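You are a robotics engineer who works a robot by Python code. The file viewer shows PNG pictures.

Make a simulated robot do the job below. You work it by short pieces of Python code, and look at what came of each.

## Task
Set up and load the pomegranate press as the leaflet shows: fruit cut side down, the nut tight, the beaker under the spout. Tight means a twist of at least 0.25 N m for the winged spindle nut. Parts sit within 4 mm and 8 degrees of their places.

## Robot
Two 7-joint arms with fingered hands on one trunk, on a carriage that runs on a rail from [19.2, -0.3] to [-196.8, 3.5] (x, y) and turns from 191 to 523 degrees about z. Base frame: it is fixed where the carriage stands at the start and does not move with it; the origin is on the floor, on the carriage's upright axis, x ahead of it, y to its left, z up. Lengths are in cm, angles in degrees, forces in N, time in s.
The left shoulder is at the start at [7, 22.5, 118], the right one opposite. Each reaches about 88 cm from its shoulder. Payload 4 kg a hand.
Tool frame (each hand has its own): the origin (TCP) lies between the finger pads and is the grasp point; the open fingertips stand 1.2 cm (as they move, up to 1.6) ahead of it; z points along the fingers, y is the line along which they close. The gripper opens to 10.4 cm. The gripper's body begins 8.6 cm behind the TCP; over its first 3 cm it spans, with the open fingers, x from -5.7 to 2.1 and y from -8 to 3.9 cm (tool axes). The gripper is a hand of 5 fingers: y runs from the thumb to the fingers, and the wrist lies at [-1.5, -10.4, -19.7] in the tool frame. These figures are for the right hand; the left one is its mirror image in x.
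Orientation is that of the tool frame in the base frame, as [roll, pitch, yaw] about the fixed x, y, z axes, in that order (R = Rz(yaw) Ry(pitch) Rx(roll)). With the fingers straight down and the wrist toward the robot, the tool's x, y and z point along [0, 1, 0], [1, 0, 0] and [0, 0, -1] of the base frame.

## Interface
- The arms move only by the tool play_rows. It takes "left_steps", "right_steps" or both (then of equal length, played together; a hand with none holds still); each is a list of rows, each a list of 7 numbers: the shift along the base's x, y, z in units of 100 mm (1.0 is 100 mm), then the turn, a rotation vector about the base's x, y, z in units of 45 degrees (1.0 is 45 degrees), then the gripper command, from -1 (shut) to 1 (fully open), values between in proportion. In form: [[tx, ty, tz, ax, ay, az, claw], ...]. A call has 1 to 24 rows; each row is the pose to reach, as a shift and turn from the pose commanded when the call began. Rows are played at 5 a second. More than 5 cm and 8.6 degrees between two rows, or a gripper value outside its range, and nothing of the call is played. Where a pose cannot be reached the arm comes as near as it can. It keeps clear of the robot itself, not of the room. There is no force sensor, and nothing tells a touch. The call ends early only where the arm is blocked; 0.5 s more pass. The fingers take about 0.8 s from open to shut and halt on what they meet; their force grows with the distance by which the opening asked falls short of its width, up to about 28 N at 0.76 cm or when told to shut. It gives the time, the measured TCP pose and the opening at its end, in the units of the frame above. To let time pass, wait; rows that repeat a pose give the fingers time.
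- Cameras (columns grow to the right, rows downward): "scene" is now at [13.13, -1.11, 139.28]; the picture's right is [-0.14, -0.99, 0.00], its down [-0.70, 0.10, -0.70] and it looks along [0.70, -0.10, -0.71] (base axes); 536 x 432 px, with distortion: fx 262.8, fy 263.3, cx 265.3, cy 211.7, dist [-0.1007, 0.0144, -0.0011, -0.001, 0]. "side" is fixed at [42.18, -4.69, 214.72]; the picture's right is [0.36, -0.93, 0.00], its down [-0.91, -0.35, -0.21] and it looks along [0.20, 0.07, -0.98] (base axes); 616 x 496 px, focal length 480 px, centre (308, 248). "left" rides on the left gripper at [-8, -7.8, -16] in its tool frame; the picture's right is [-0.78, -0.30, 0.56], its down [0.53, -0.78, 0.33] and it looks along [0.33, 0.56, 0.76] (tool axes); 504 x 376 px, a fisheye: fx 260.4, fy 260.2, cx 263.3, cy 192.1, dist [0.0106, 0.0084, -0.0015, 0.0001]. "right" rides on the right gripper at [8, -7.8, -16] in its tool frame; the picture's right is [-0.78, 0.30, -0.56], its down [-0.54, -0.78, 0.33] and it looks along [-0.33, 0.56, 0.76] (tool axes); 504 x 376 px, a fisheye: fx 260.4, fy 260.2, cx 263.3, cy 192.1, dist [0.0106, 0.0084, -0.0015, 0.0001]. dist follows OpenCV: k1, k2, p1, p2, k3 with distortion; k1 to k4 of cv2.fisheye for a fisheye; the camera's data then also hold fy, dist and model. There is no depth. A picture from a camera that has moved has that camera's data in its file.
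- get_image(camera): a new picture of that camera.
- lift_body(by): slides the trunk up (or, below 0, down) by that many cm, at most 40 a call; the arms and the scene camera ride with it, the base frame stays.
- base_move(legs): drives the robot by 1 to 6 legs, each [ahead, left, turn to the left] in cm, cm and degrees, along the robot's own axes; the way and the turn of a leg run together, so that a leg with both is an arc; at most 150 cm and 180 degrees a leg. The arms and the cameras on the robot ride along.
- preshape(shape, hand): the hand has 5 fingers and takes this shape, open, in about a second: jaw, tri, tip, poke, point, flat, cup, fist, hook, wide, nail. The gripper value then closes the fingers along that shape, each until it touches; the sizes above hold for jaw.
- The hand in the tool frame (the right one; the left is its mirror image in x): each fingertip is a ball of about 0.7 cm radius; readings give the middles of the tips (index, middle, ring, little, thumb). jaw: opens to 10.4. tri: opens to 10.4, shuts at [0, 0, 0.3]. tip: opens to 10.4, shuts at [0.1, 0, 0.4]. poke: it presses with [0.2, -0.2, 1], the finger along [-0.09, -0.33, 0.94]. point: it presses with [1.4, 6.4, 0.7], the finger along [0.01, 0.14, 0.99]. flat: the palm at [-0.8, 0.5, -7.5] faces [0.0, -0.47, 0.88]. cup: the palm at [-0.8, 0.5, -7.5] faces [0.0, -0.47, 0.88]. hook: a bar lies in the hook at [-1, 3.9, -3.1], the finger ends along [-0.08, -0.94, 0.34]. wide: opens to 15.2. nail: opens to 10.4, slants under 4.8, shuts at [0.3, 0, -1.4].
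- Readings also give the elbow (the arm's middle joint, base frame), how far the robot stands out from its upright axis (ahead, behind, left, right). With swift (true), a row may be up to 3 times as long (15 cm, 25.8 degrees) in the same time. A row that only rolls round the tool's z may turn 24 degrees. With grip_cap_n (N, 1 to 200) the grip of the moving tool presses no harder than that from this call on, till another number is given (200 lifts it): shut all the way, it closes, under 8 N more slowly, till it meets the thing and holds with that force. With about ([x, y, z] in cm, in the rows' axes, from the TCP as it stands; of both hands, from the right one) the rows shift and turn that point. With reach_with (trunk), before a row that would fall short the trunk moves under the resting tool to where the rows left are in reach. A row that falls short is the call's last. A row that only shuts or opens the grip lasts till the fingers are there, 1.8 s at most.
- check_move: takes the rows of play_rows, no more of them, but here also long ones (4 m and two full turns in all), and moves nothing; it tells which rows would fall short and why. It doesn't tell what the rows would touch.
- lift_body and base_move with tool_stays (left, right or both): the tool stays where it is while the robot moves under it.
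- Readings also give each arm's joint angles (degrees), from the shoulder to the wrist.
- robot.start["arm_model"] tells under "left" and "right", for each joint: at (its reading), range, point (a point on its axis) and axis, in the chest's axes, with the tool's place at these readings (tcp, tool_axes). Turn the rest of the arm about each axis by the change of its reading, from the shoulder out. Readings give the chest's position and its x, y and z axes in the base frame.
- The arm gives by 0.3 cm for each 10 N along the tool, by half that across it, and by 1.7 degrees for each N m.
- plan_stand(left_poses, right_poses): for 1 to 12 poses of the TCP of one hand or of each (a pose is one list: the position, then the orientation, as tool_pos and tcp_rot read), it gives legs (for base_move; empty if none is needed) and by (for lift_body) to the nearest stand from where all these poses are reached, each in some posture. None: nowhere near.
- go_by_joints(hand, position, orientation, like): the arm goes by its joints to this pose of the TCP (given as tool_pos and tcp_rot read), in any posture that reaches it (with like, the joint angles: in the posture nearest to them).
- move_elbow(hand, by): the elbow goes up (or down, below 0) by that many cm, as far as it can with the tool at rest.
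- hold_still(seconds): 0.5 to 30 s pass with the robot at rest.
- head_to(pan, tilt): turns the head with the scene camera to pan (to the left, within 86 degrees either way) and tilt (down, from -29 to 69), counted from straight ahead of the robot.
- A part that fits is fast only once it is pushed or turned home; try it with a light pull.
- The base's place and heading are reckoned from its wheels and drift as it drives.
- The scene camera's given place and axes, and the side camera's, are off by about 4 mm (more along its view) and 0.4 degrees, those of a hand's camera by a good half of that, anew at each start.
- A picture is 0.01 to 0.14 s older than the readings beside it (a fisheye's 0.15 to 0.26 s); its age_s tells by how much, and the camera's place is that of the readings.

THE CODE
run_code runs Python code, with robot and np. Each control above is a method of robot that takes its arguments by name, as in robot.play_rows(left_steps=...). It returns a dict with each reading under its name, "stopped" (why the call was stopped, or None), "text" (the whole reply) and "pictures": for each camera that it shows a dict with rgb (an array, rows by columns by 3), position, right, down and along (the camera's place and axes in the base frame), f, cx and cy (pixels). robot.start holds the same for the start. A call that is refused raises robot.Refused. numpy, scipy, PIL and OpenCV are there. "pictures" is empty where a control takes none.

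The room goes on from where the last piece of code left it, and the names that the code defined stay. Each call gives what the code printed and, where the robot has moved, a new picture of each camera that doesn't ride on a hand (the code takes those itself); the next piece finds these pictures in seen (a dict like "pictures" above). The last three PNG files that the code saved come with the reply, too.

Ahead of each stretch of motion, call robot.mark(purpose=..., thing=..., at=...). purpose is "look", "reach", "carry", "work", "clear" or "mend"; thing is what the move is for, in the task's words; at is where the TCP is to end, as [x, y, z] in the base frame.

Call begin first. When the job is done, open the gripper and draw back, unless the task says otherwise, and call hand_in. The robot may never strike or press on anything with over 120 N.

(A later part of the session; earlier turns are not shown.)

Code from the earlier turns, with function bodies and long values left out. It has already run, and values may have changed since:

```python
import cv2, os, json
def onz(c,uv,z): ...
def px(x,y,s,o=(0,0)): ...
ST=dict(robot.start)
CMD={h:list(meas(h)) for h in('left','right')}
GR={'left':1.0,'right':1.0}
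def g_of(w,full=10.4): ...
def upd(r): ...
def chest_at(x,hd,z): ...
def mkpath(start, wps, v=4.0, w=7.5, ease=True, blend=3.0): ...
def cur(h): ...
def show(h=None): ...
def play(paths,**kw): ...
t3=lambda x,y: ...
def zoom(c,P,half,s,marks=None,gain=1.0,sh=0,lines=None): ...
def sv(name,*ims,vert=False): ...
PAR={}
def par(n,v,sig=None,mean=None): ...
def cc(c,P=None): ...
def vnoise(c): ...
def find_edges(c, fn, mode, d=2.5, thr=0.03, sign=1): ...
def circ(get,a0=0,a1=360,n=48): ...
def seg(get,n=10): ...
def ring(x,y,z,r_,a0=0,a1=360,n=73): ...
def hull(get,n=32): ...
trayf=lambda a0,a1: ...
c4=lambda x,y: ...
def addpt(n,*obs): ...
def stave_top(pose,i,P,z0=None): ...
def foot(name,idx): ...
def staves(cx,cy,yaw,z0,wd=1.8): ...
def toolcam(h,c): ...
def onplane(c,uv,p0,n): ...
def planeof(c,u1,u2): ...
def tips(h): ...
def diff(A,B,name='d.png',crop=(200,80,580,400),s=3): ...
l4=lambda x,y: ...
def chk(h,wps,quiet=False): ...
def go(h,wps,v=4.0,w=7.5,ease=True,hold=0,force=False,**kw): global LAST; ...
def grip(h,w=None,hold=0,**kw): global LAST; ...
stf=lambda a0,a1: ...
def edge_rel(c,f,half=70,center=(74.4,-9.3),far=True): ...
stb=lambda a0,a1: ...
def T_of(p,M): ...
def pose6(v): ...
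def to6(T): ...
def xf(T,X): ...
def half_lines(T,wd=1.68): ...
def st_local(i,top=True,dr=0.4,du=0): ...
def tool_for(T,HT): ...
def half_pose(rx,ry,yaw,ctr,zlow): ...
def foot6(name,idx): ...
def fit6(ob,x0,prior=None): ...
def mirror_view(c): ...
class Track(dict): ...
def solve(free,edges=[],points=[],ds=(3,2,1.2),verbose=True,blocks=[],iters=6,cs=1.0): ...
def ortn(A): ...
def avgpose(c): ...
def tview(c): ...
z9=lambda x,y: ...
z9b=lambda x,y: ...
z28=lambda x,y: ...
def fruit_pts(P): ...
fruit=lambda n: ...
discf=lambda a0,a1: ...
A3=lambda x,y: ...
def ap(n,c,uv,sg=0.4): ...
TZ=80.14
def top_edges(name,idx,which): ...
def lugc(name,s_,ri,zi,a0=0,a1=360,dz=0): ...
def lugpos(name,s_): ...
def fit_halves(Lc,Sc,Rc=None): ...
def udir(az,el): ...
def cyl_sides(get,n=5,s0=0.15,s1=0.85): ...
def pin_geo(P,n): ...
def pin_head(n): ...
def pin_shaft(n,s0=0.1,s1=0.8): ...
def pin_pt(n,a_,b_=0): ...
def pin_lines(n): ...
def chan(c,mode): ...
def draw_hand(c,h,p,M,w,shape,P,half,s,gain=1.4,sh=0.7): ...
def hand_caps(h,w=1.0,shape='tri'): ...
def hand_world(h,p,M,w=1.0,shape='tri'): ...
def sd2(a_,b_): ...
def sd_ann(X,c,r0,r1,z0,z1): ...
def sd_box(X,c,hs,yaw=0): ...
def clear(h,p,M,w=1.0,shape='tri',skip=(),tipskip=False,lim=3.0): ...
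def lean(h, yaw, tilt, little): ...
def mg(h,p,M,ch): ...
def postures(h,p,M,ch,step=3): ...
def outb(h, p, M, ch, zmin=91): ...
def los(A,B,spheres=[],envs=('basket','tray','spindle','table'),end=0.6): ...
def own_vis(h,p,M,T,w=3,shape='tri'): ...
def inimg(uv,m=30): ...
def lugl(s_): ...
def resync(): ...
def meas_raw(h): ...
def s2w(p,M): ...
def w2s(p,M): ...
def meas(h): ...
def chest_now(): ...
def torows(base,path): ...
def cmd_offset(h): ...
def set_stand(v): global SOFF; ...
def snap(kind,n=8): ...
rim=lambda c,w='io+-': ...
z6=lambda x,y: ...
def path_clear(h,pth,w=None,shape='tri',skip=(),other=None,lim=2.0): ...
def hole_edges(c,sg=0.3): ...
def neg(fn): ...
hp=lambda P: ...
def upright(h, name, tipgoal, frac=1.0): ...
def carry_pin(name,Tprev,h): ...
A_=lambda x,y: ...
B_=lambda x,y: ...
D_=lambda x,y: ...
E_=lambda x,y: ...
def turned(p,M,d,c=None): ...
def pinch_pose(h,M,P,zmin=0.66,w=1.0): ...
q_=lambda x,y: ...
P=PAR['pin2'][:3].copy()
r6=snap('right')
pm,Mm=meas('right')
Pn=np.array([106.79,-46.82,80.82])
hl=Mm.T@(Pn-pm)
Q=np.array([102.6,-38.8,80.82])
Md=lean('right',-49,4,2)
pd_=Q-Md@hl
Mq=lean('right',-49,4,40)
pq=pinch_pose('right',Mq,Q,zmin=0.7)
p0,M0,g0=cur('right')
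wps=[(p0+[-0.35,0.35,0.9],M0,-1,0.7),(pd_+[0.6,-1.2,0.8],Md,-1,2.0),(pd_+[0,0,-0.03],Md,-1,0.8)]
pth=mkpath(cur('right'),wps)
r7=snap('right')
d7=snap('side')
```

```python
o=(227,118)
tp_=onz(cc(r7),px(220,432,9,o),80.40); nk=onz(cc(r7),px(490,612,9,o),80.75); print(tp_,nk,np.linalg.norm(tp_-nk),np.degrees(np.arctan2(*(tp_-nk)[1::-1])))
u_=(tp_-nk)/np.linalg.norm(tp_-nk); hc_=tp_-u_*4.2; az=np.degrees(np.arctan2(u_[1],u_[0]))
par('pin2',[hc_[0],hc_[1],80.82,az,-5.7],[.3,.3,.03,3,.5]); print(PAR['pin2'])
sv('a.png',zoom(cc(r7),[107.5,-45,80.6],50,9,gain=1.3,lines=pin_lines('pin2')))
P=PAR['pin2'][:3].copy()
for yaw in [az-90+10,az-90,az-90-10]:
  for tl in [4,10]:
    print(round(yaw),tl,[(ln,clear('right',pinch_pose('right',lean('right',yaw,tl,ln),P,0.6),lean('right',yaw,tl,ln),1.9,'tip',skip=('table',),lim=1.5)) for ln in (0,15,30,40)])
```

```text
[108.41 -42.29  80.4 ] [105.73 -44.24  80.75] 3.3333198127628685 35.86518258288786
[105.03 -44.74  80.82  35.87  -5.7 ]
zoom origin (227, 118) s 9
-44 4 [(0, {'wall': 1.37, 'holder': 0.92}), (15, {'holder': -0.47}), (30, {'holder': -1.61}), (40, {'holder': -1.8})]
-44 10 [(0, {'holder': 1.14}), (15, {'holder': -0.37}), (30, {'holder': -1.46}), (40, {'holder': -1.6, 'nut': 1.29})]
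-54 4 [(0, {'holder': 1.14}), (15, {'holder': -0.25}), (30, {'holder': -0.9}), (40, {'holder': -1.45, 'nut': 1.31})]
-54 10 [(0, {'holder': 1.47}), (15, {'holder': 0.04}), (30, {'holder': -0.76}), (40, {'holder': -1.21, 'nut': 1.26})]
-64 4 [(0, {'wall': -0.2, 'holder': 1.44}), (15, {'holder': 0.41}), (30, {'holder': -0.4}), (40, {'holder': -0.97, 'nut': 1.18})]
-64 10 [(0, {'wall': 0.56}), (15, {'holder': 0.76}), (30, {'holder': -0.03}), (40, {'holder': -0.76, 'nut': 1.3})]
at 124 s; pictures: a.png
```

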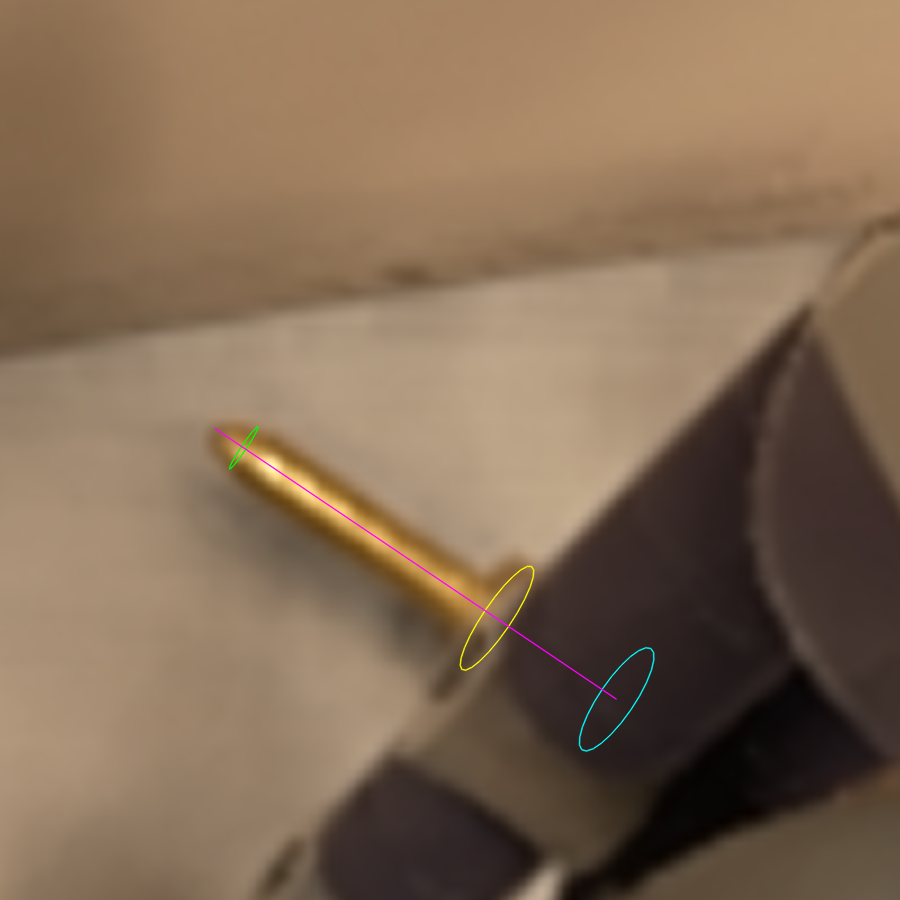

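```python
Mg=lean('right',-54,4,1); pg=pinch_pose('right',Mg,P*[1,1,0]+[0,0,80.72],0.56); print(pg)
robot.mark(purpose='mend',thing='second pin',at=pg.round(1).tolist())
p0,M0,g0=cur('right'); g21=g_of(2.1)
wps=[(p0+[0.5,-1.2,1.9],M0,g21,2.0),(pg+[0,0,1.9],Mg,g21,2.5)]
print(path_clear('right',mkpath(cur('right'),wps+[(pg,Mg,g21)]),2.1,'tip',lim=1.5))
go('right',wps,hold=1)
r8=snap('right'); print(r8['tips'][[0,4]],tips('right')[[0,4]])
sv('a.png',zoom(cc(r8),P+[1,.7,0],52,9,lines=pin_lines('pin2'),gain=1.3))
```

```text
[104.89 -44.82  81.  ]
{'table': (-0.24, 4), 'holder': (0.98, 4)}
right pos [104.71 -44.64  82.99] rpy [176.0, -0.7, 36.1] w 2.26 | err [-0.18  0.17  0.09] 0.4 deg q [65.2, 72.4, -74.4, 37.2, -125.8, 57.6, -112.0] elb [64.9, -34.27, 107.63]
[[-0.06  1.68  0.32]
 [-0.05 -1.8   0.26]] [[105.67 -46.04  82.79]
 [103.62 -43.24  82.6 ]]
zoom origin (177, 181) s 9
at 126 s; pictures: scene, side, a.png
```

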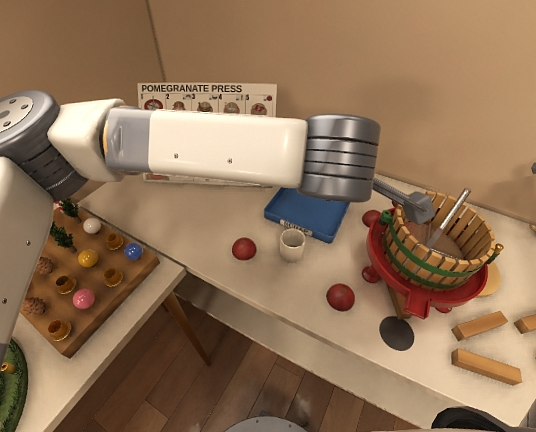

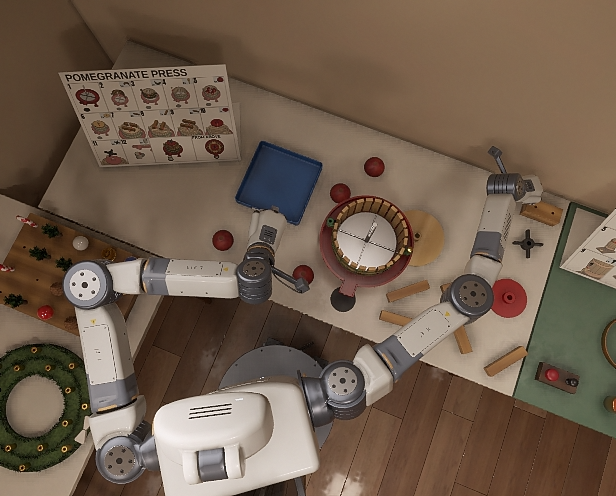

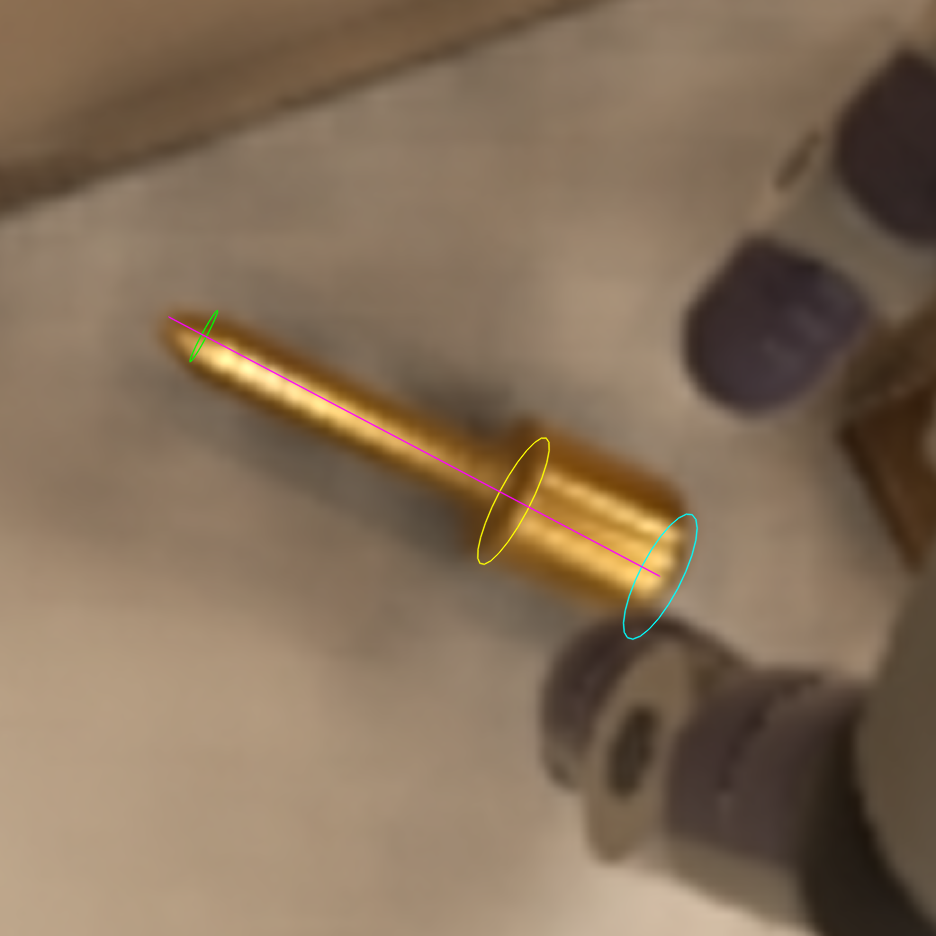

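```python
o=(177,181); q_=lambda x,y:px(x,y,9,o)
par('pin2',PAR['pin2'],[.5,.5,.03,4,.5])
solve(['pin2'],[(r8,pin_head('pin2'),'rgb')],[(r8,pin_pt('pin2',1,1),q_(160,322),1.0),(r8,pin_pt('pin2',1,0),q_(495,480),0.6),(r8,pin_pt('pin2',-1,0),q_(648,555),0.6),(r8,pin_pt('pin2',1,.5),q_(330,402),0.6)],ds=(2.5,1.5))
P=PAR['pin2'][:3].copy(); az=PAR['pin2'][3]
Mg=lean('right',az-90,3,1); pg=pinch_pose('right',Mg,P*[1,1,0]+[0,0,80.66],0.5); print(pg)
err=meas('right')[0]-CMD['right'][0]; err[2]=0.04
go('right',[(pg-err*[.7,.7,1],Mg,g21,0.8)],hold=1); print(np.array(ST['right_fingertips'])[[0,4]],tips('right')[[0,4]])
r9=snap('right'); sv('a.png',zoom(cc(r9),P+[1,.7,0],52,9,lines=pin_lines('pin2'),gain=1.3))
```

```text
pin2 [105.23 -44.75  80.82  38.68  -5.7 ] +- [0.03 0.03 0.03 0.91 0.5 ]
edges Ri100:9/0.23
points Ri100:1.4 Ri100:0.8 Ri100:0.3 Ri100:0.3
[105.1  -44.83  80.94]
right pos [105.38 -44.82  81.28] rpy [176.9, -1.0, 38.6] w 2.12 | err [0.15 0.13 0.38] 0.1 deg q [63.5, 69.8, -73.6, 31.4, -122.4, 53.1, -117.4] elb [65.44, -32.77, 107.03]
[[-0.06  1.68  0.32]
 [-0.05 -1.8   0.26]] [[106.4  -46.18  81.05]
 [104.23 -43.46  80.92]]
zoom origin (188, 179) s 9
at 127 s; pictures: scene, side, a.png
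```

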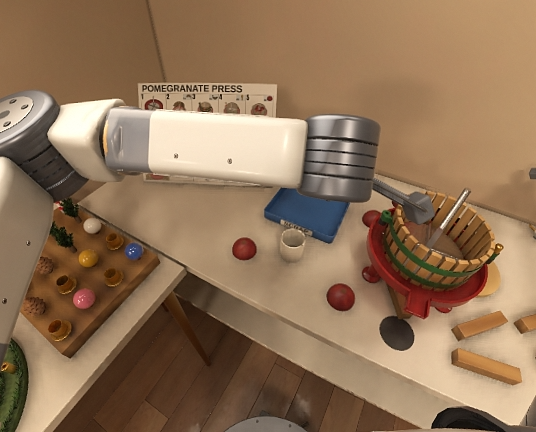

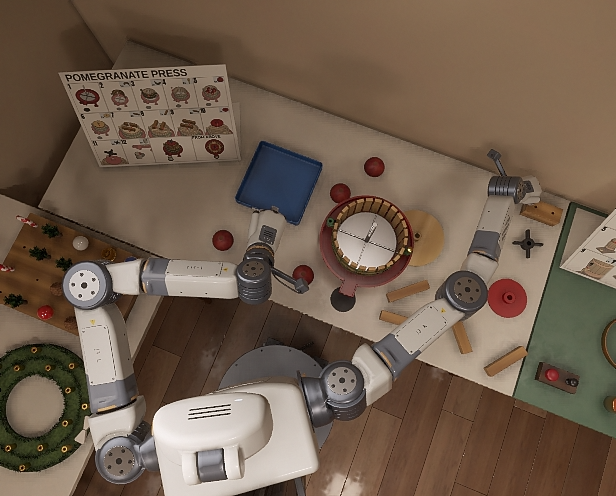

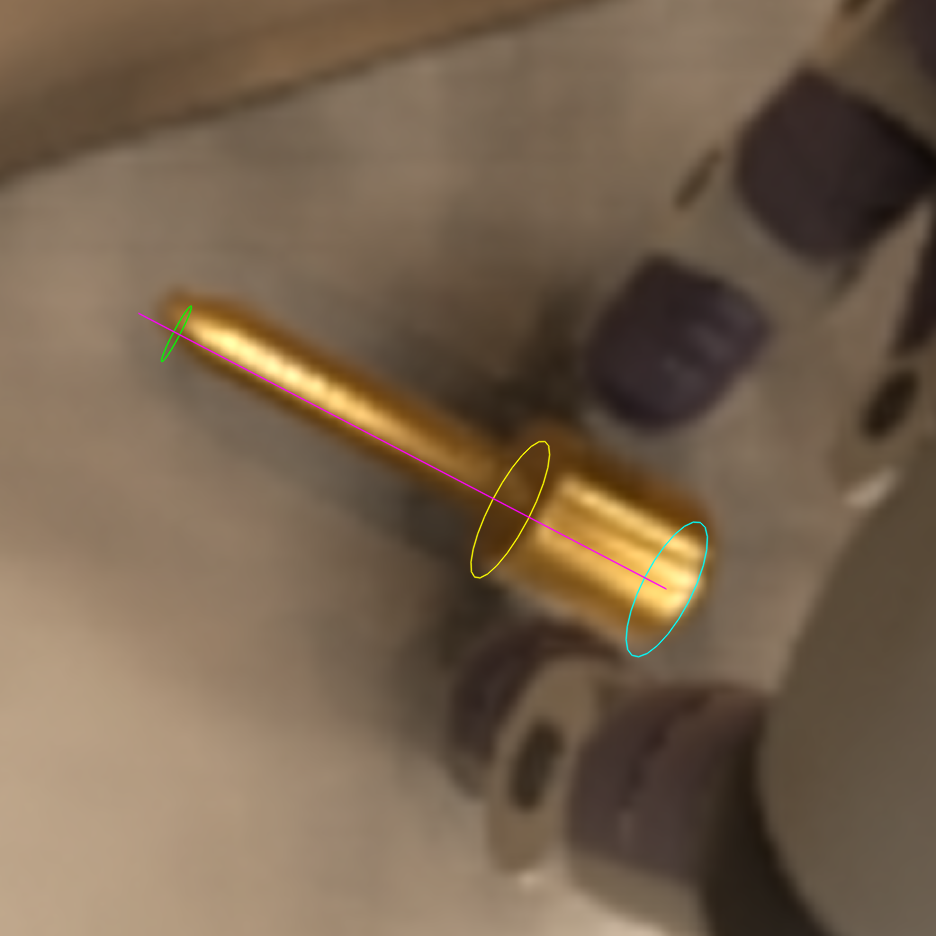

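```python
Q=np.array([102.8,-40.0,80.82])
for yw in (-52,-46):
    Mq=lean('right',yw,3,40); pq=pinch_pose('right',Mq,Q,zmin=0.6); print(outb('right',pq,Mq,chest_now()),clear('right',pq,Mq,2.1,'tip',tipskip=True,lim=3))
p0,M0,g0=cur('right'); p1=p0+[-0.05,0,0.24]
play({'right':[(p1,M0,g_of(1.3)),(p1,M0,-1)]},grip_cap_n=5); print(np.array(ST['right_fingertips'])[[0,4]],tips('right')[[0,4]])
r10=snap('right'); sv('a.png',zoom(cc(r10),P+[1,.7,0],52,9,lines=pin_lines('pin2'),gain=1.3))
```

```text
(23, [-26, 72, 18, 68, -140, 28, -80], [54, -42, 103]) {'table': 0.69, 'holder': 1.93, 'nut': 2.26}
(38, [-28, 73, 18, 65, -126, 23, -96], [54, -43, 103]) {'table': 0.69, 'holder': 1.1, 'nut': 2.29}
right pos [105.27 -44.84  81.21] rpy [176.7, -1.0, 38.6] w 1.71 | err [0.1  0.11 0.07] 0.3 deg q [63.5, 69.9, -73.7, 31.6, -122.6, 53.2, -117.2] elb [65.52, -32.89, 106.86]
[[ 0.17  1.25  0.29]
 [-0.02 -1.26  0.21]] [[106.2  -45.72  81.  ]
 [104.48 -43.88  80.93]]
zoom origin (188, 179) s 9
at 128 s; pictures: scene, side, a.png
```

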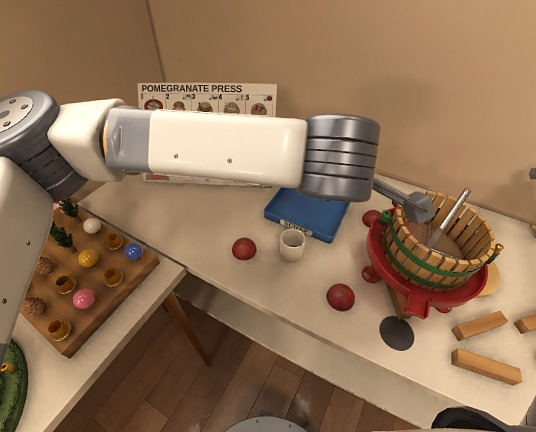

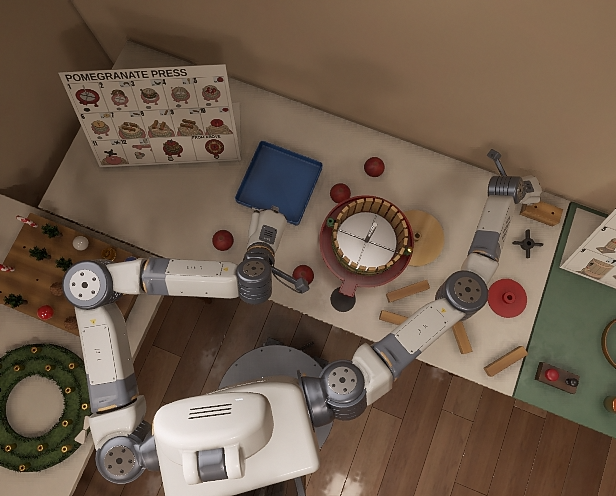

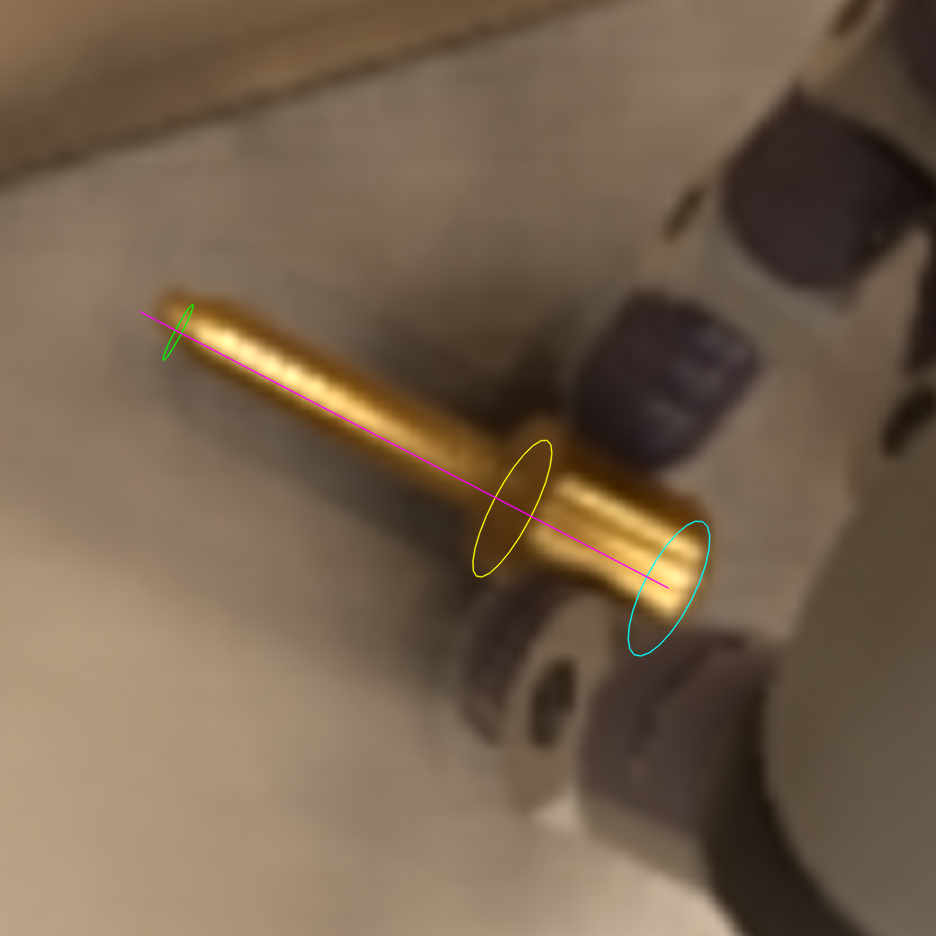

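```python
p0,M0,g0=cur('right'); d_=Q-P; d_[2]=0.17
robot.mark(purpose='carry',thing='second pin',at=(p0+d_).round(1).tolist())
pth=[(p0,M0,-1)]*2+mkpath((p0,M0,-1),[(p0+d_*[.15,.15,1],M0,-1,0.8),(p0+d_,M0,-1,1.3)])
play({'right':pth+[pth[-1]]}); print(np.array(ST['right_fingertips'])[[0,4]],tips('right')[[0,4]])
PAR['pin2'][:2]=Q[:2]
r11=snap('right'); sv('a.png',zoom(cc(r11),Q+[1,.7,0],52,9,lines=pin_lines('pin2'),gain=1.3))
```

```text
right pos [102.88 -40.22  81.38] rpy [176.6, -0.9, 38.6] w 1.69 | err [ 0.13 -0.01  0.07] 0.4 deg q [61.3, 77.1, -75.3, 53.4, -127.5, 60.3, -101.8] elb [63.01, -36.12, 108.38]
[[ 0.17  1.25  0.29]
 [ 0.08 -1.22  0.16]] [[103.8  -41.1   81.17]
 [102.18 -39.22  81.15]]
zoom origin (186, 179) s 9
at 130 s; pictures: scene, side, a.png
```

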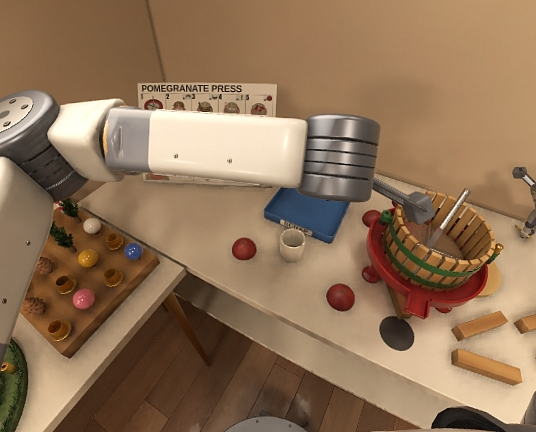

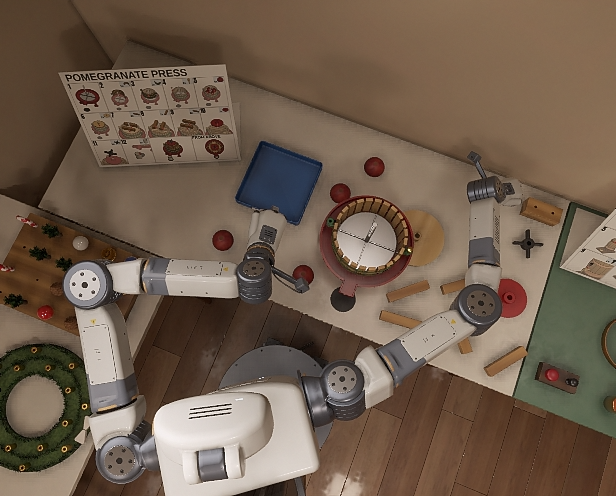

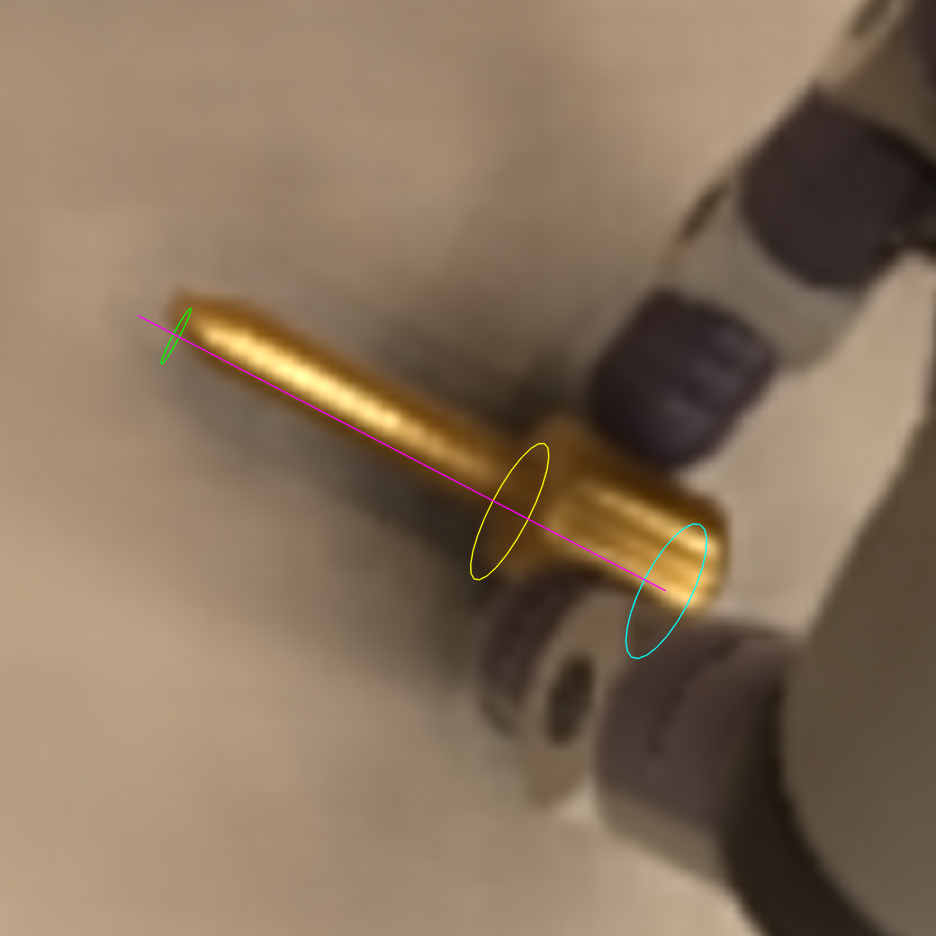

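```python
p0,M0,g0=cur('right'); g23=g_of(2.3); PB=np.array([0.12,0,0.43])
Q=np.array([102.94,-40.2,80.82]); az=38.7
def qpose(ln,dz=0,Q=Q,az=az):
    M_=lean('right',az-90,2,ln); return np.array([Q[0],Q[1],TZ+0.58+dz])-M_@PB,M_
e_=np.array([0.08,0,0.05])
pl=p0+[0,0,-0.15]
wps=[(qpose(ln,0.22)[0]-e_,qpose(ln)[1],g23) for ln in (13,26,40)]
print(chk('right',wps), wps[-1][0], clear('right',*qpose(40),2.3,'tip',tipskip=True))
robot.mark(purpose='reach',thing='second pin',at=qpose(40)[0].round(1).tolist())
pth=[(pl,M0,-1),(pl,M0,-1),(pl,M0,g23),(pl,M0,g23)]+mkpath((pl,M0,g23),wps,w=7.5)
play({'right':pth+[pth[-1]]}); print(np.array(ST['right_fingertips'])[[0,4]],tips('right')[[0,4]])
PAR['pin2'][:2]=Q[:2]
r12=snap('right'); sv('a.png',zoom(cc(r12),Q+[1,.7,0],52,9,lines=pin_lines('pin2'),gain=1.3))
```

```text
every row is in reach
True [102.57 -40.42  81.14] {'table': 0.71, 'holder': 1.55, 'nut': 2.16}
right pos [102.49 -40.49  81.17] rpy [177.3, -39.9, 40.4] w 2.09 | err [-0.08 -0.07  0.03] 0.2 deg q [45.9, 92.0, -82.8, 67.9, -146.4, 15.2, -43.3] elb [57.74, -41.96, 111.84]
[[ 0.01  1.54  0.37]
 [ 0.06 -1.94  0.34]] [[103.65 -41.54  80.95]
 [101.48 -38.82  80.88]]
zoom origin (185, 180) s 9
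at 133 s; pictures: scene, side, a.png
```

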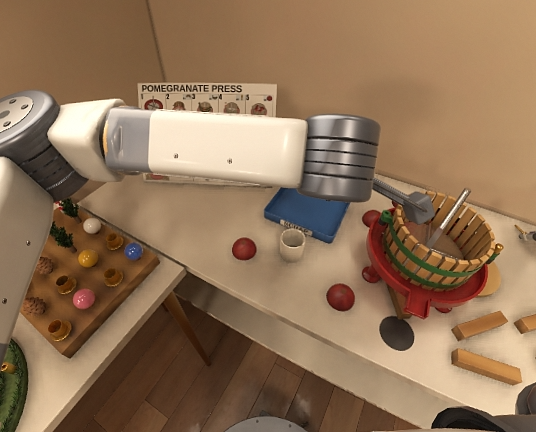

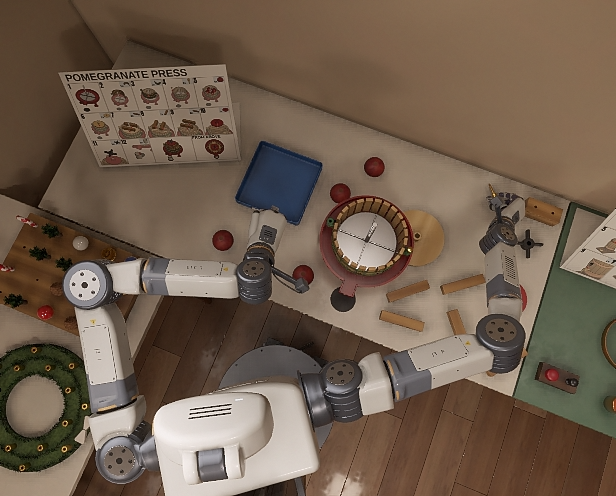

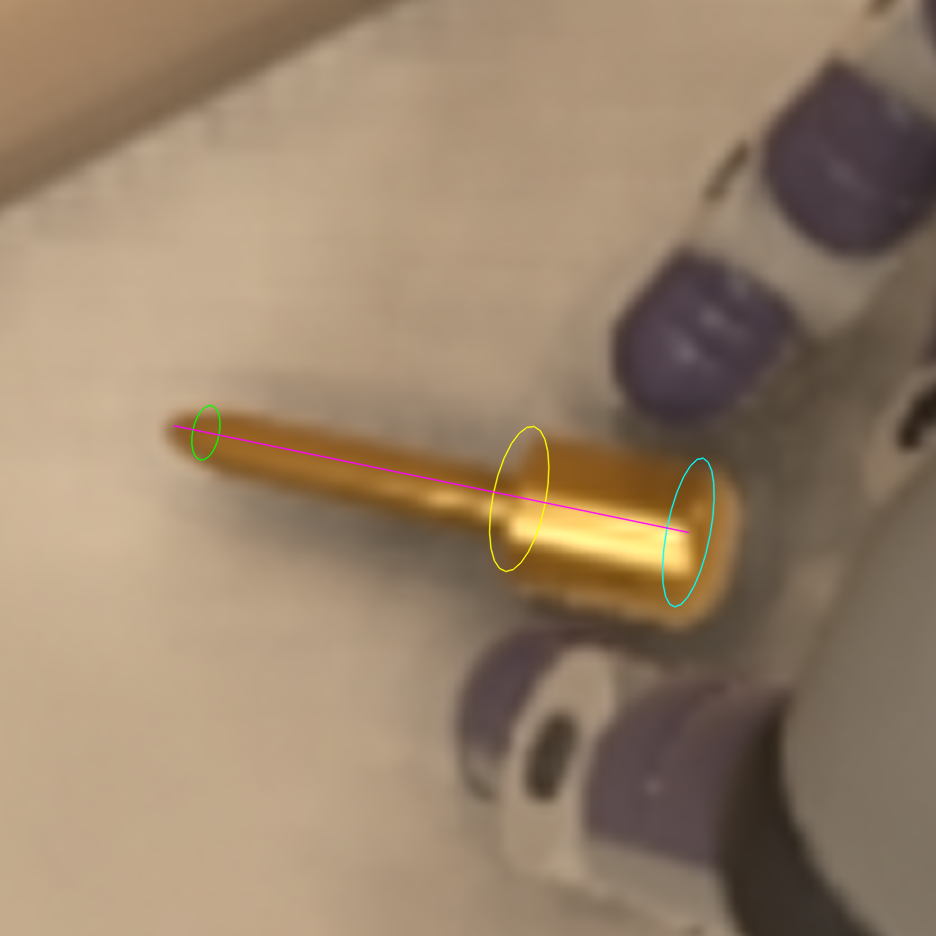

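```python
p0,M0,g0=cur('right'); p1=p0+[-0.02,0.0,-0.16]
play({'right':[(p1,M0,g_of(1.7)),(p1,M0,-1),(p1,M0,-1)]},grip_cap_n=6); print(np.array(ST['right_fingertips'])[[0,4]],tips('right')[[0,4]])
r13=snap('right')
robot.mark(purpose='carry',thing='second pin',at=[74.5,1.3,97])
go('right',[(p1+[-0.15,0.1,0.9],M0,-1,0.6),(p1+[-0.8,0.4,2.6],M0,-1,1.2)],hold=1); print(np.array(ST['right_fingertips'])[[0,4]])
r14=snap('right')
sv('a.png',zoom(cc(r13),(237,232),52,8,gain=1.3),zoom(cc(r14),(237,232),52,8,gain=1.3))
```

```text
right pos [102.53 -40.4   81.26] rpy [177.3, -39.9, 40.4] w 1.42 | err [-0.02  0.02  0.28] 0.2 deg q [45.8, 91.8, -82.9, 67.8, -147.2, 15.2, -42.5] elb [57.7, -41.68, 112.03]
[[ 0.08  1.03  0.35]
 [ 0.07 -1.16  0.21]] [[103.4  -41.03  81.08]
 [101.95 -39.38  81.1 ]]
right pos [101.65 -39.94  83.6 ] rpy [177.2, -39.9, 40.5] w 1.42 | err [-0.1   0.08  0.02] 0.3 deg q [46.2, 95.6, -80.8, 73.1, -143.5, 17.9, -46.7] elb [56.45, -42.59, 113.54]
[[ 0.08  1.03  0.35]
 [-0.04 -1.24  0.13]]
zoom origin (185, 180) s 8
zoom origin (185, 180) s 8
at 136 s; pictures: scene, side, a.png
```

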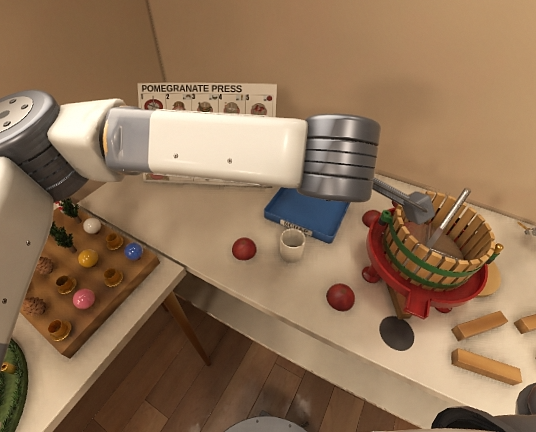

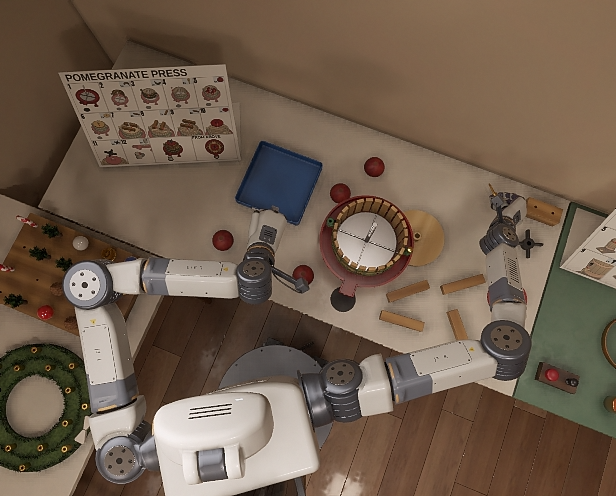

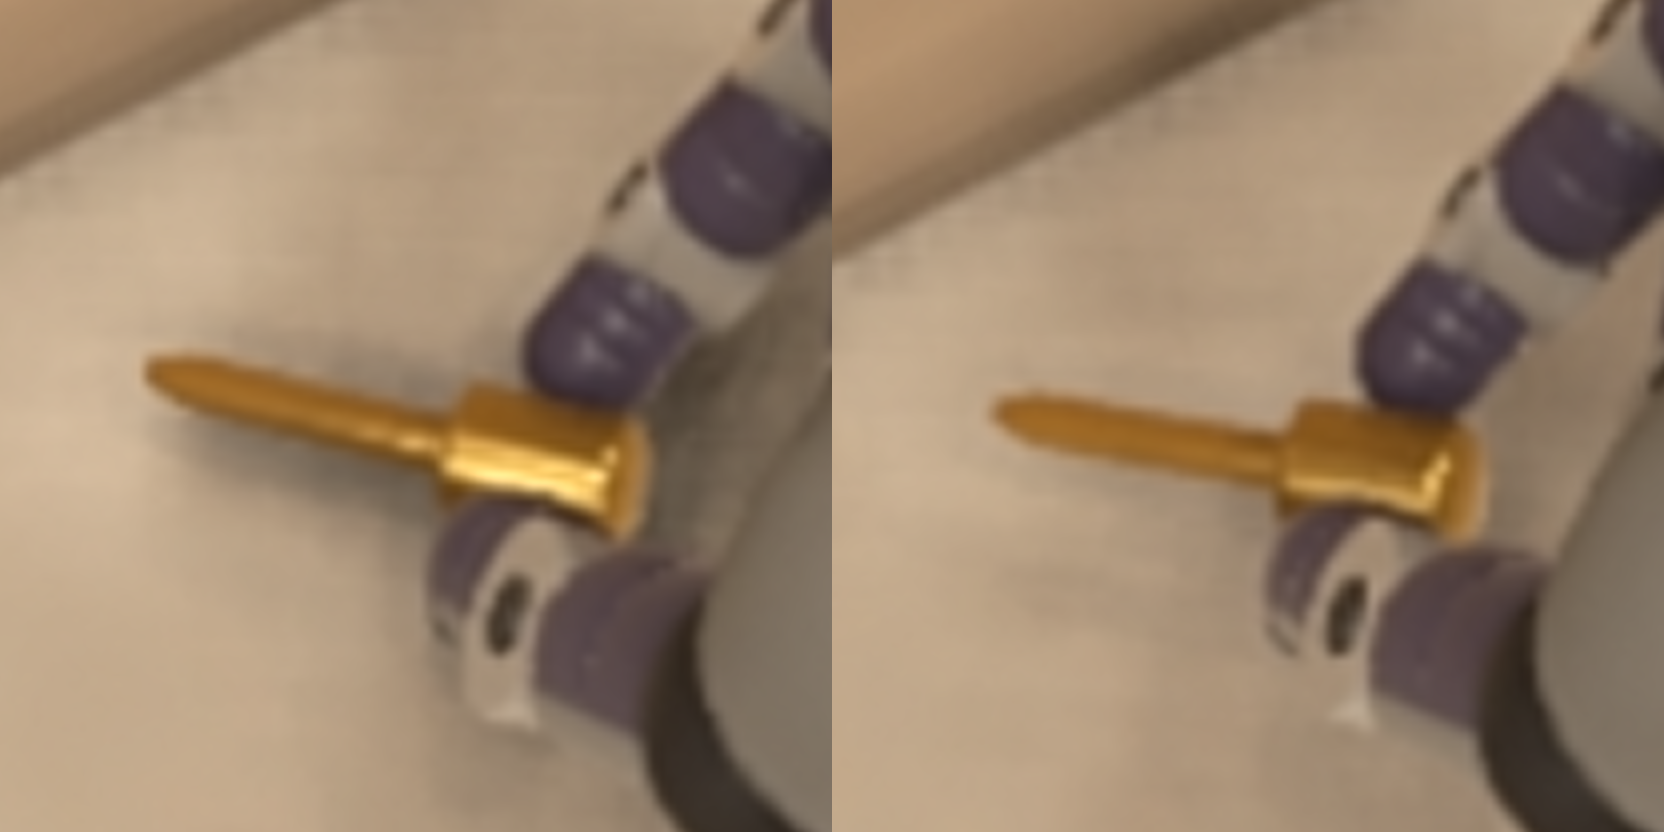

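```python
print(np.array(ST['right_fingertips']))
o=(185,180); q_=lambda x,y:px(x-832,y,8,o)
pm,Mm=meas('right'); c0=pm+Mm@np.array([0.02,-0.1,0.5])
par('pinH',[*c0,40,-8],[.3,.3,.12,5,4])
solve(['pinH'],[(r14,pin_shaft('pinH'),'rgb')],[(r14,pin_pt('pinH',1,1),q_(992,413),0.6),(r14,pin_pt('pinH',1,0),q_(1293,458),0.6),(r14,pin_pt('pinH',-1,0),q_(1462,485),0.6)],ds=(2.5,1.5))
c_,u_,*_=pin_geo(PAR,'pinH'); hl=Mm.T@(c_-pm); ul=Mm.T@u_; print('head',hl,'axis',ul)
sv('a.png',zoom(cc(r14),(237,232),52,8,gain=1.3,lines=pin_lines('pinH')))
def ins_pose(yaw,zc,xy=(74.49,1.29)):
    # tool pose with the pin upright, the pinch line at azimuth yaw, head centre at height zc
    y_=np.array([0,1,0.])-ul*ul[1]; y_/=np.linalg.norm(y_); Bt=np.stack([ul,y_,np.cross(ul,y_)],1)
    d=np.array([0,0,-1.]); yw=np.array([np.cos(np.radians(yaw)),np.sin(np.radians(yaw)),0]); M_=np.stack([d,yw,np.cross(d,yw)],1)@Bt.T
    return np.array([*xy,zc])-M_@hl,M_
for hd in [35.4,20,5]:
    print(hd,[[ (lambda o:None if o is None else o[0])(outb('right',*ins_pose(yw,96.4),chest_at(18.4,hd,z))) for z in (120,124,128,132,136,140)] for yw in (0,10,18)])
for yw in (0,10,18): print(yw,clear('right',*ins_pose(yw,96.4),0.95,'tip',lim=4))
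```

```text
[[ 0.08  1.03  0.35]
 [-0.82 -0.41 -5.53]
 [-2.48 -0.63 -6.18]
 [-3.6  -0.68 -6.81]
 [-0.04 -1.24  0.13]]
pinH [101.85 -39.7   83.26  41.05  -7.24] +- [0.07 0.04 0.12 0.97 1.52]
edges Ri106:14/0.26
points Ri106:0.1 Ri106:1.7 Ri106:0.5
head [ 0.02 -0.07  0.46] axis [ 0.68 -0.04  0.73]
zoom origin (185, 180) s 8
35.4 [[None, 4, 9, 12, 12, 15], [None, 6, 11, 12, 14, 16], [2, 6, 13, 14, 14, 15]]
20 [[0, 8, 16, 15, 16, 18], [4, 9, 16, 17, 17, 18], [8, 12, 18, 17, 19, 18]]
5 [[9, 16, 15, 15, 16, 16], [11, 18, 19, 18, 19, 17], [16, 19, 22, 21, 20, 19]]
0 {'basket': 0.75, 'hoop': 0.8, 'lugs': 0.08}
10 {'basket': 0.54, 'hoop': 0.65, 'lugs': 0.08}
18 {'basket': 0.37, 'hoop': 0.53, 'lugs': 0.08}
at 136 s; pictures: a.png
```

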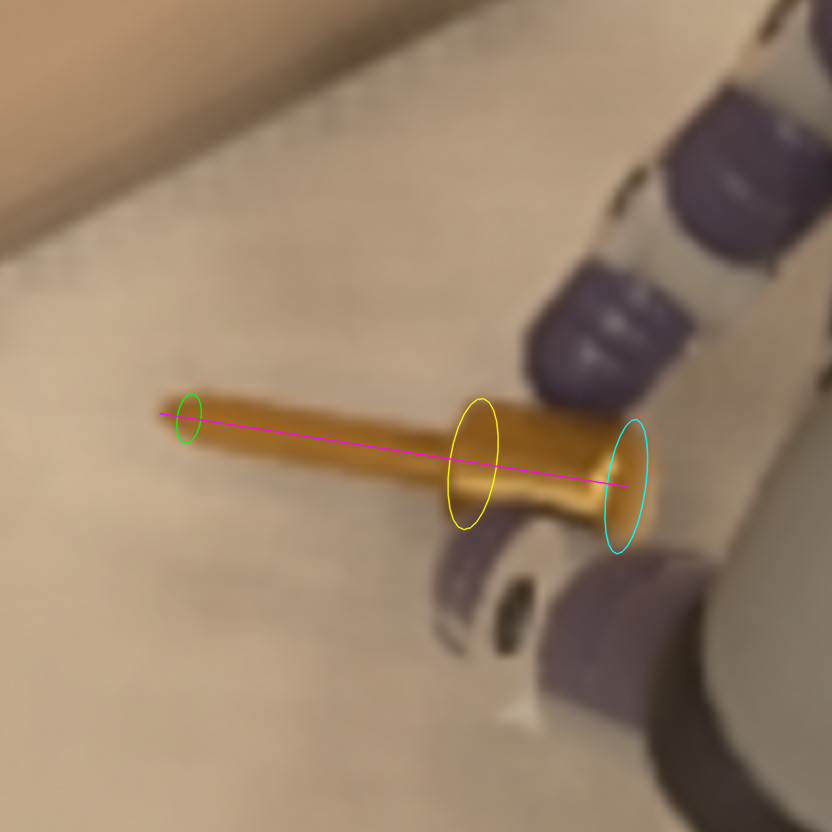

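```python
def chk2(W,dz=0,quiet=False):
    a_={h+'_steps':[[float(x) for x in q] for q in torows(CMD[h],[(np.array(x[0],float)-[0,0,dz],x[1],x[2]) for x in w_])] for h,w_ in W.items()}
    t=robot.check_move(**a_)['text']; 
    if not quiet: print(t.split('\n')[0][:700])
    return 'every row is in reach' in t
Lp=(np.array([44,50,106.0]),lean('left',28,8,0),GR['left'])
print(outb('left',*Lp[:2],chest_now()))
for DZ in (16,19,22,26):
    ch=chest_at(18.4,35.4,112.3+DZ); pI,MI=ins_pose(10,96.4)
    W=[(np.array([101,-39.5,83.6+DZ]),CMD['right'][1],-1),(np.array([92,-15,105.0]),lean('right',-15,2,0),-1),(np.array([82,3,104.0]),lean('right',6,2,-32),-1),(*ins_pose(10,101.0),-1),(pI,MI,-1)]
    print(DZ,[ (lambda o:None if o is None else o[0])(outb('right',w_[0],w_[1],ch)) for w_ in W],outb('right',pI,MI,ch))
    chk2({'right':W,'left':[(Lp[0]+[0,0,DZ],Lp[1],Lp[2])]*5},DZ)
print(path_clear('right',mkpath(W[0],W[1:]),1.0,'tip',lim=5))
```

```text
(17, [59, 57, -27, 127, 63, -97, 41], [9, 55, 104])
16 [26, 33, 13, 3, 11] (11, [98, 34, -131, 114, -127, 103, -82], [71, -12, 131])
every row is in reach
19 [26, 30, 17, 11, 12] (12, [93, 33, -131, 111, -130, 102, -81], [71, -11, 132])
every row is in reach
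22 [26, 29, 22, 12, 13] (13, [89, 32, -131, 107, -133, 101, -80], [71, -11, 132])
every row is in reach
26 [26, 26, 23, 13, 15] (15, [83, 30, -130, 102, -136, 100, -79], [71, -10, 133])
every row is in reach
{'basket': (0.54, 16), 'hoop': (0.64, 16), 'lugs': (0.1, 16)}
at 136 s; pictures: scene, side
```

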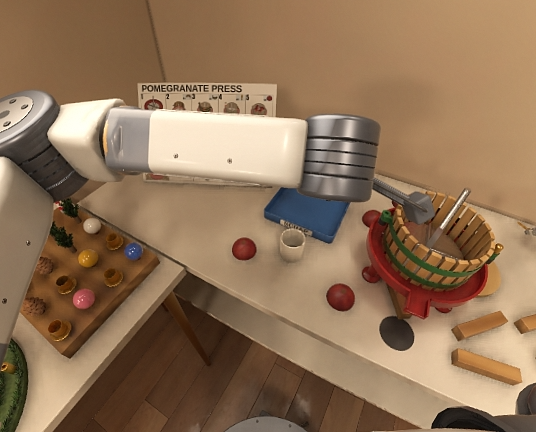

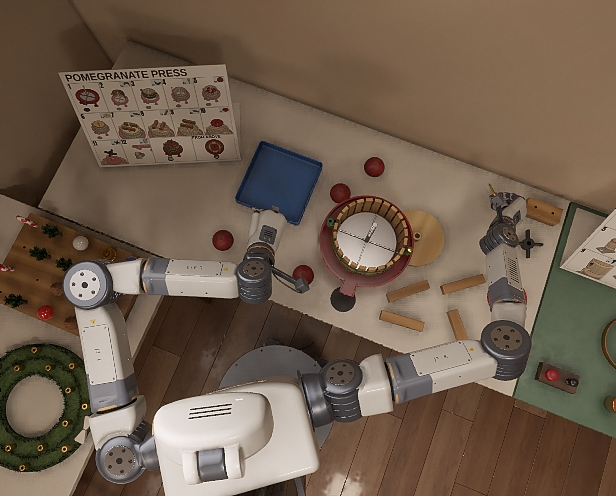

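```python
Lp=(np.array([48,49,106.0]),lean('left',25,10,0),GR['left'])
robot.mark(purpose='clear',thing='left lug (make room for the second pin)',at=Lp[0].tolist())
go('left',[Lp],4.6,8)
r15=snap('right'); print(np.array(ST['right_fingertips'])[[0,4]],ST['right_gripper_width'])
sv('a.png',zoom(cc(r14),(237,232),52,8,gain=1.3,lines=pin_lines('pinH')),zoom(cc(r15),(237,232),52,8,gain=1.3,lines=pin_lines('pinH')))
```

```text
left pos [ 47.84  49.02 105.96] rpy [170.1, 0.0, 114.8] w 0.9 | err [-0.16  0.02 -0.04] 0.1 deg q [94.9, 65.5, -73.4, 123.7, 68.6, -74.7, 49.3] elb [6.4, 55.55, 114.55]
[[ 0.08  1.03  0.35]
 [ 0.3  -1.33  0.31]] 1.2
zoom origin (185, 180) s 8
zoom origin (185, 180) s 8
at 138 s; pictures: scene, side, a.png
```

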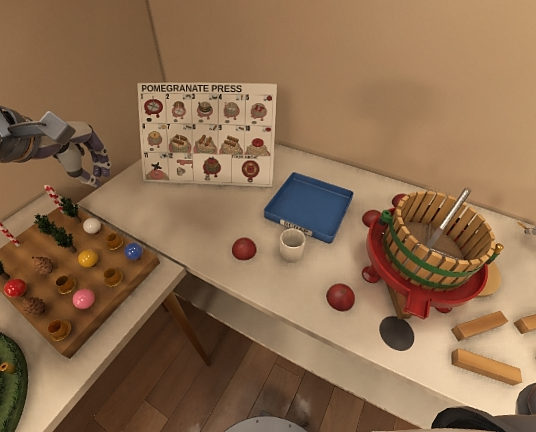

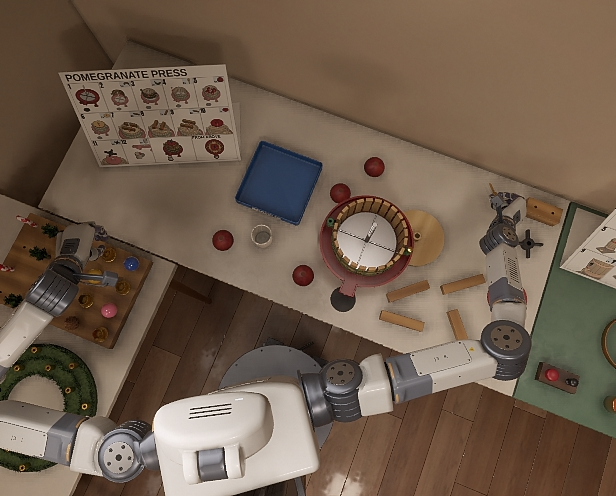

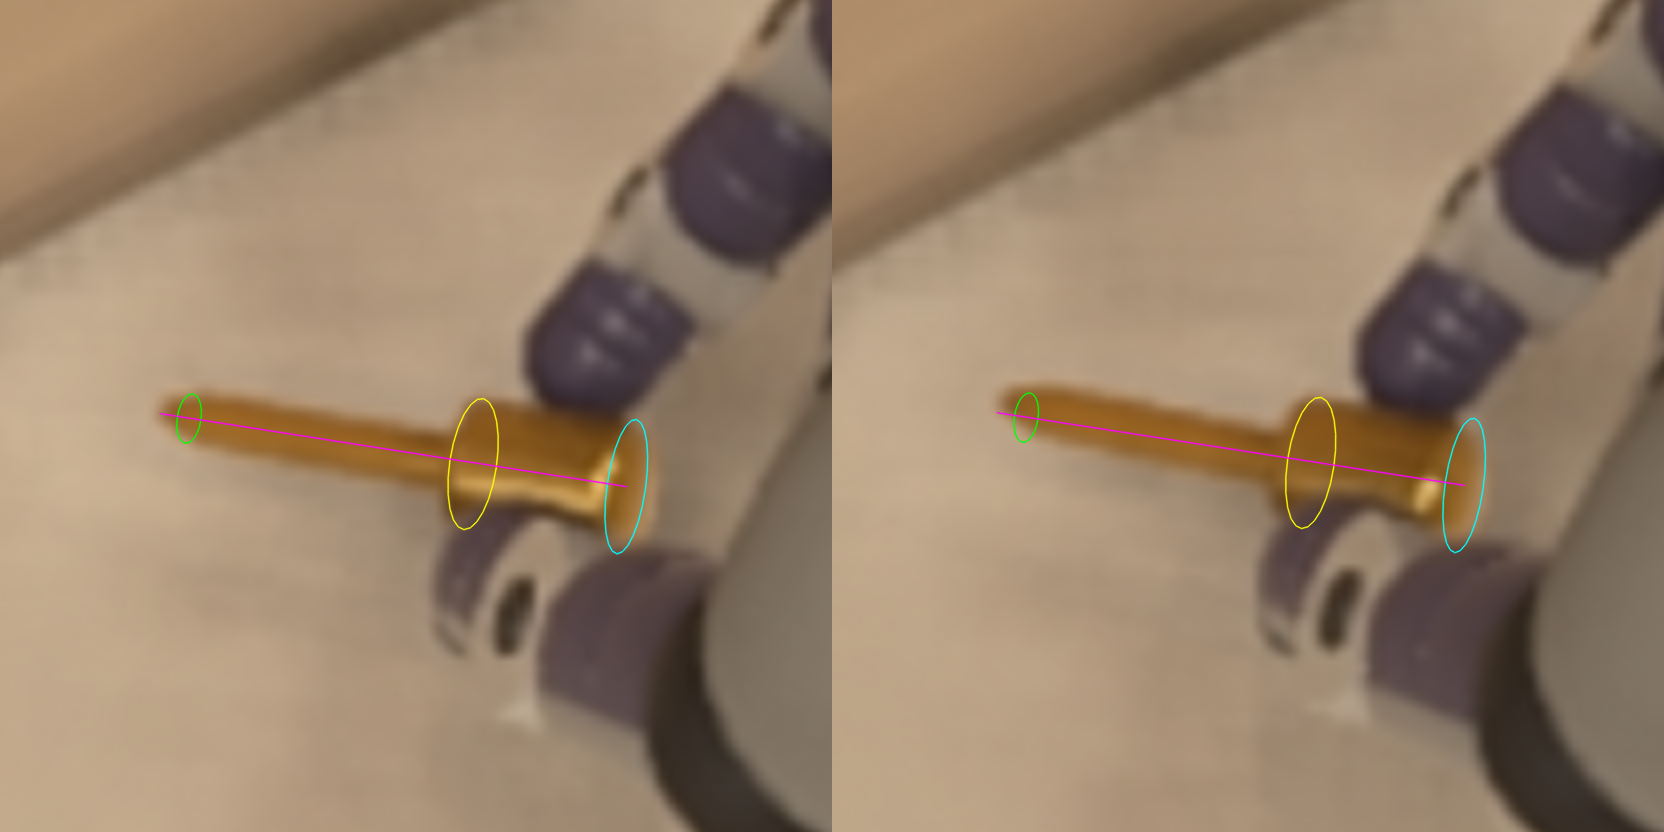

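```python
robot.mark(purpose='carry',thing='second pin',at=[74.5,1.3,101])
r_=upd(robot.lift_body(by=20)); print(r_['stopped'],ST['chest position']); resync(); show()
r16=snap('right'); print(np.array(ST['right_fingertips'])[[0,4]],ST['right_gripper_width'])
sv('a.png',zoom(cc(r15),(237,232),52,8,gain=1.3),zoom(cc(r16),(237,232),52,8,gain=1.3))
```

```text
None [18.59, -0.35, 132.05]
left cmd offset [ 0.01 -0.02  0.19]
right cmd offset [-0.05 -0.1   0.05]
left pos [ 47.87  49.04 125.88] rpy [170.1, -0.1, 114.8] w 0.9 | err [-0.01  0.02 -0.19] 0.0 deg q [96.2, 65.5, -74.3, 123.6, 69.1, -74.8, 49.3] elb [6.7, 55.56, 134.32]
right pos [101.84 -39.89 103.51] rpy [177.3, -39.8, 40.5] w 0.0 | err [ 0.05  0.1  -0.05] 0.0 deg q [49.5, 95.8, -83.2, 73.4, -142.1, 18.4, -48.7] elb [56.2, -42.8, 133.09]
[[ 0.18  0.39  0.36]
 [-0.12 -0.75  0.41]] 0.0
zoom origin (185, 180) s 8
zoom origin (185, 180) s 8
at 142 s; pictures: scene, side, a.png
```

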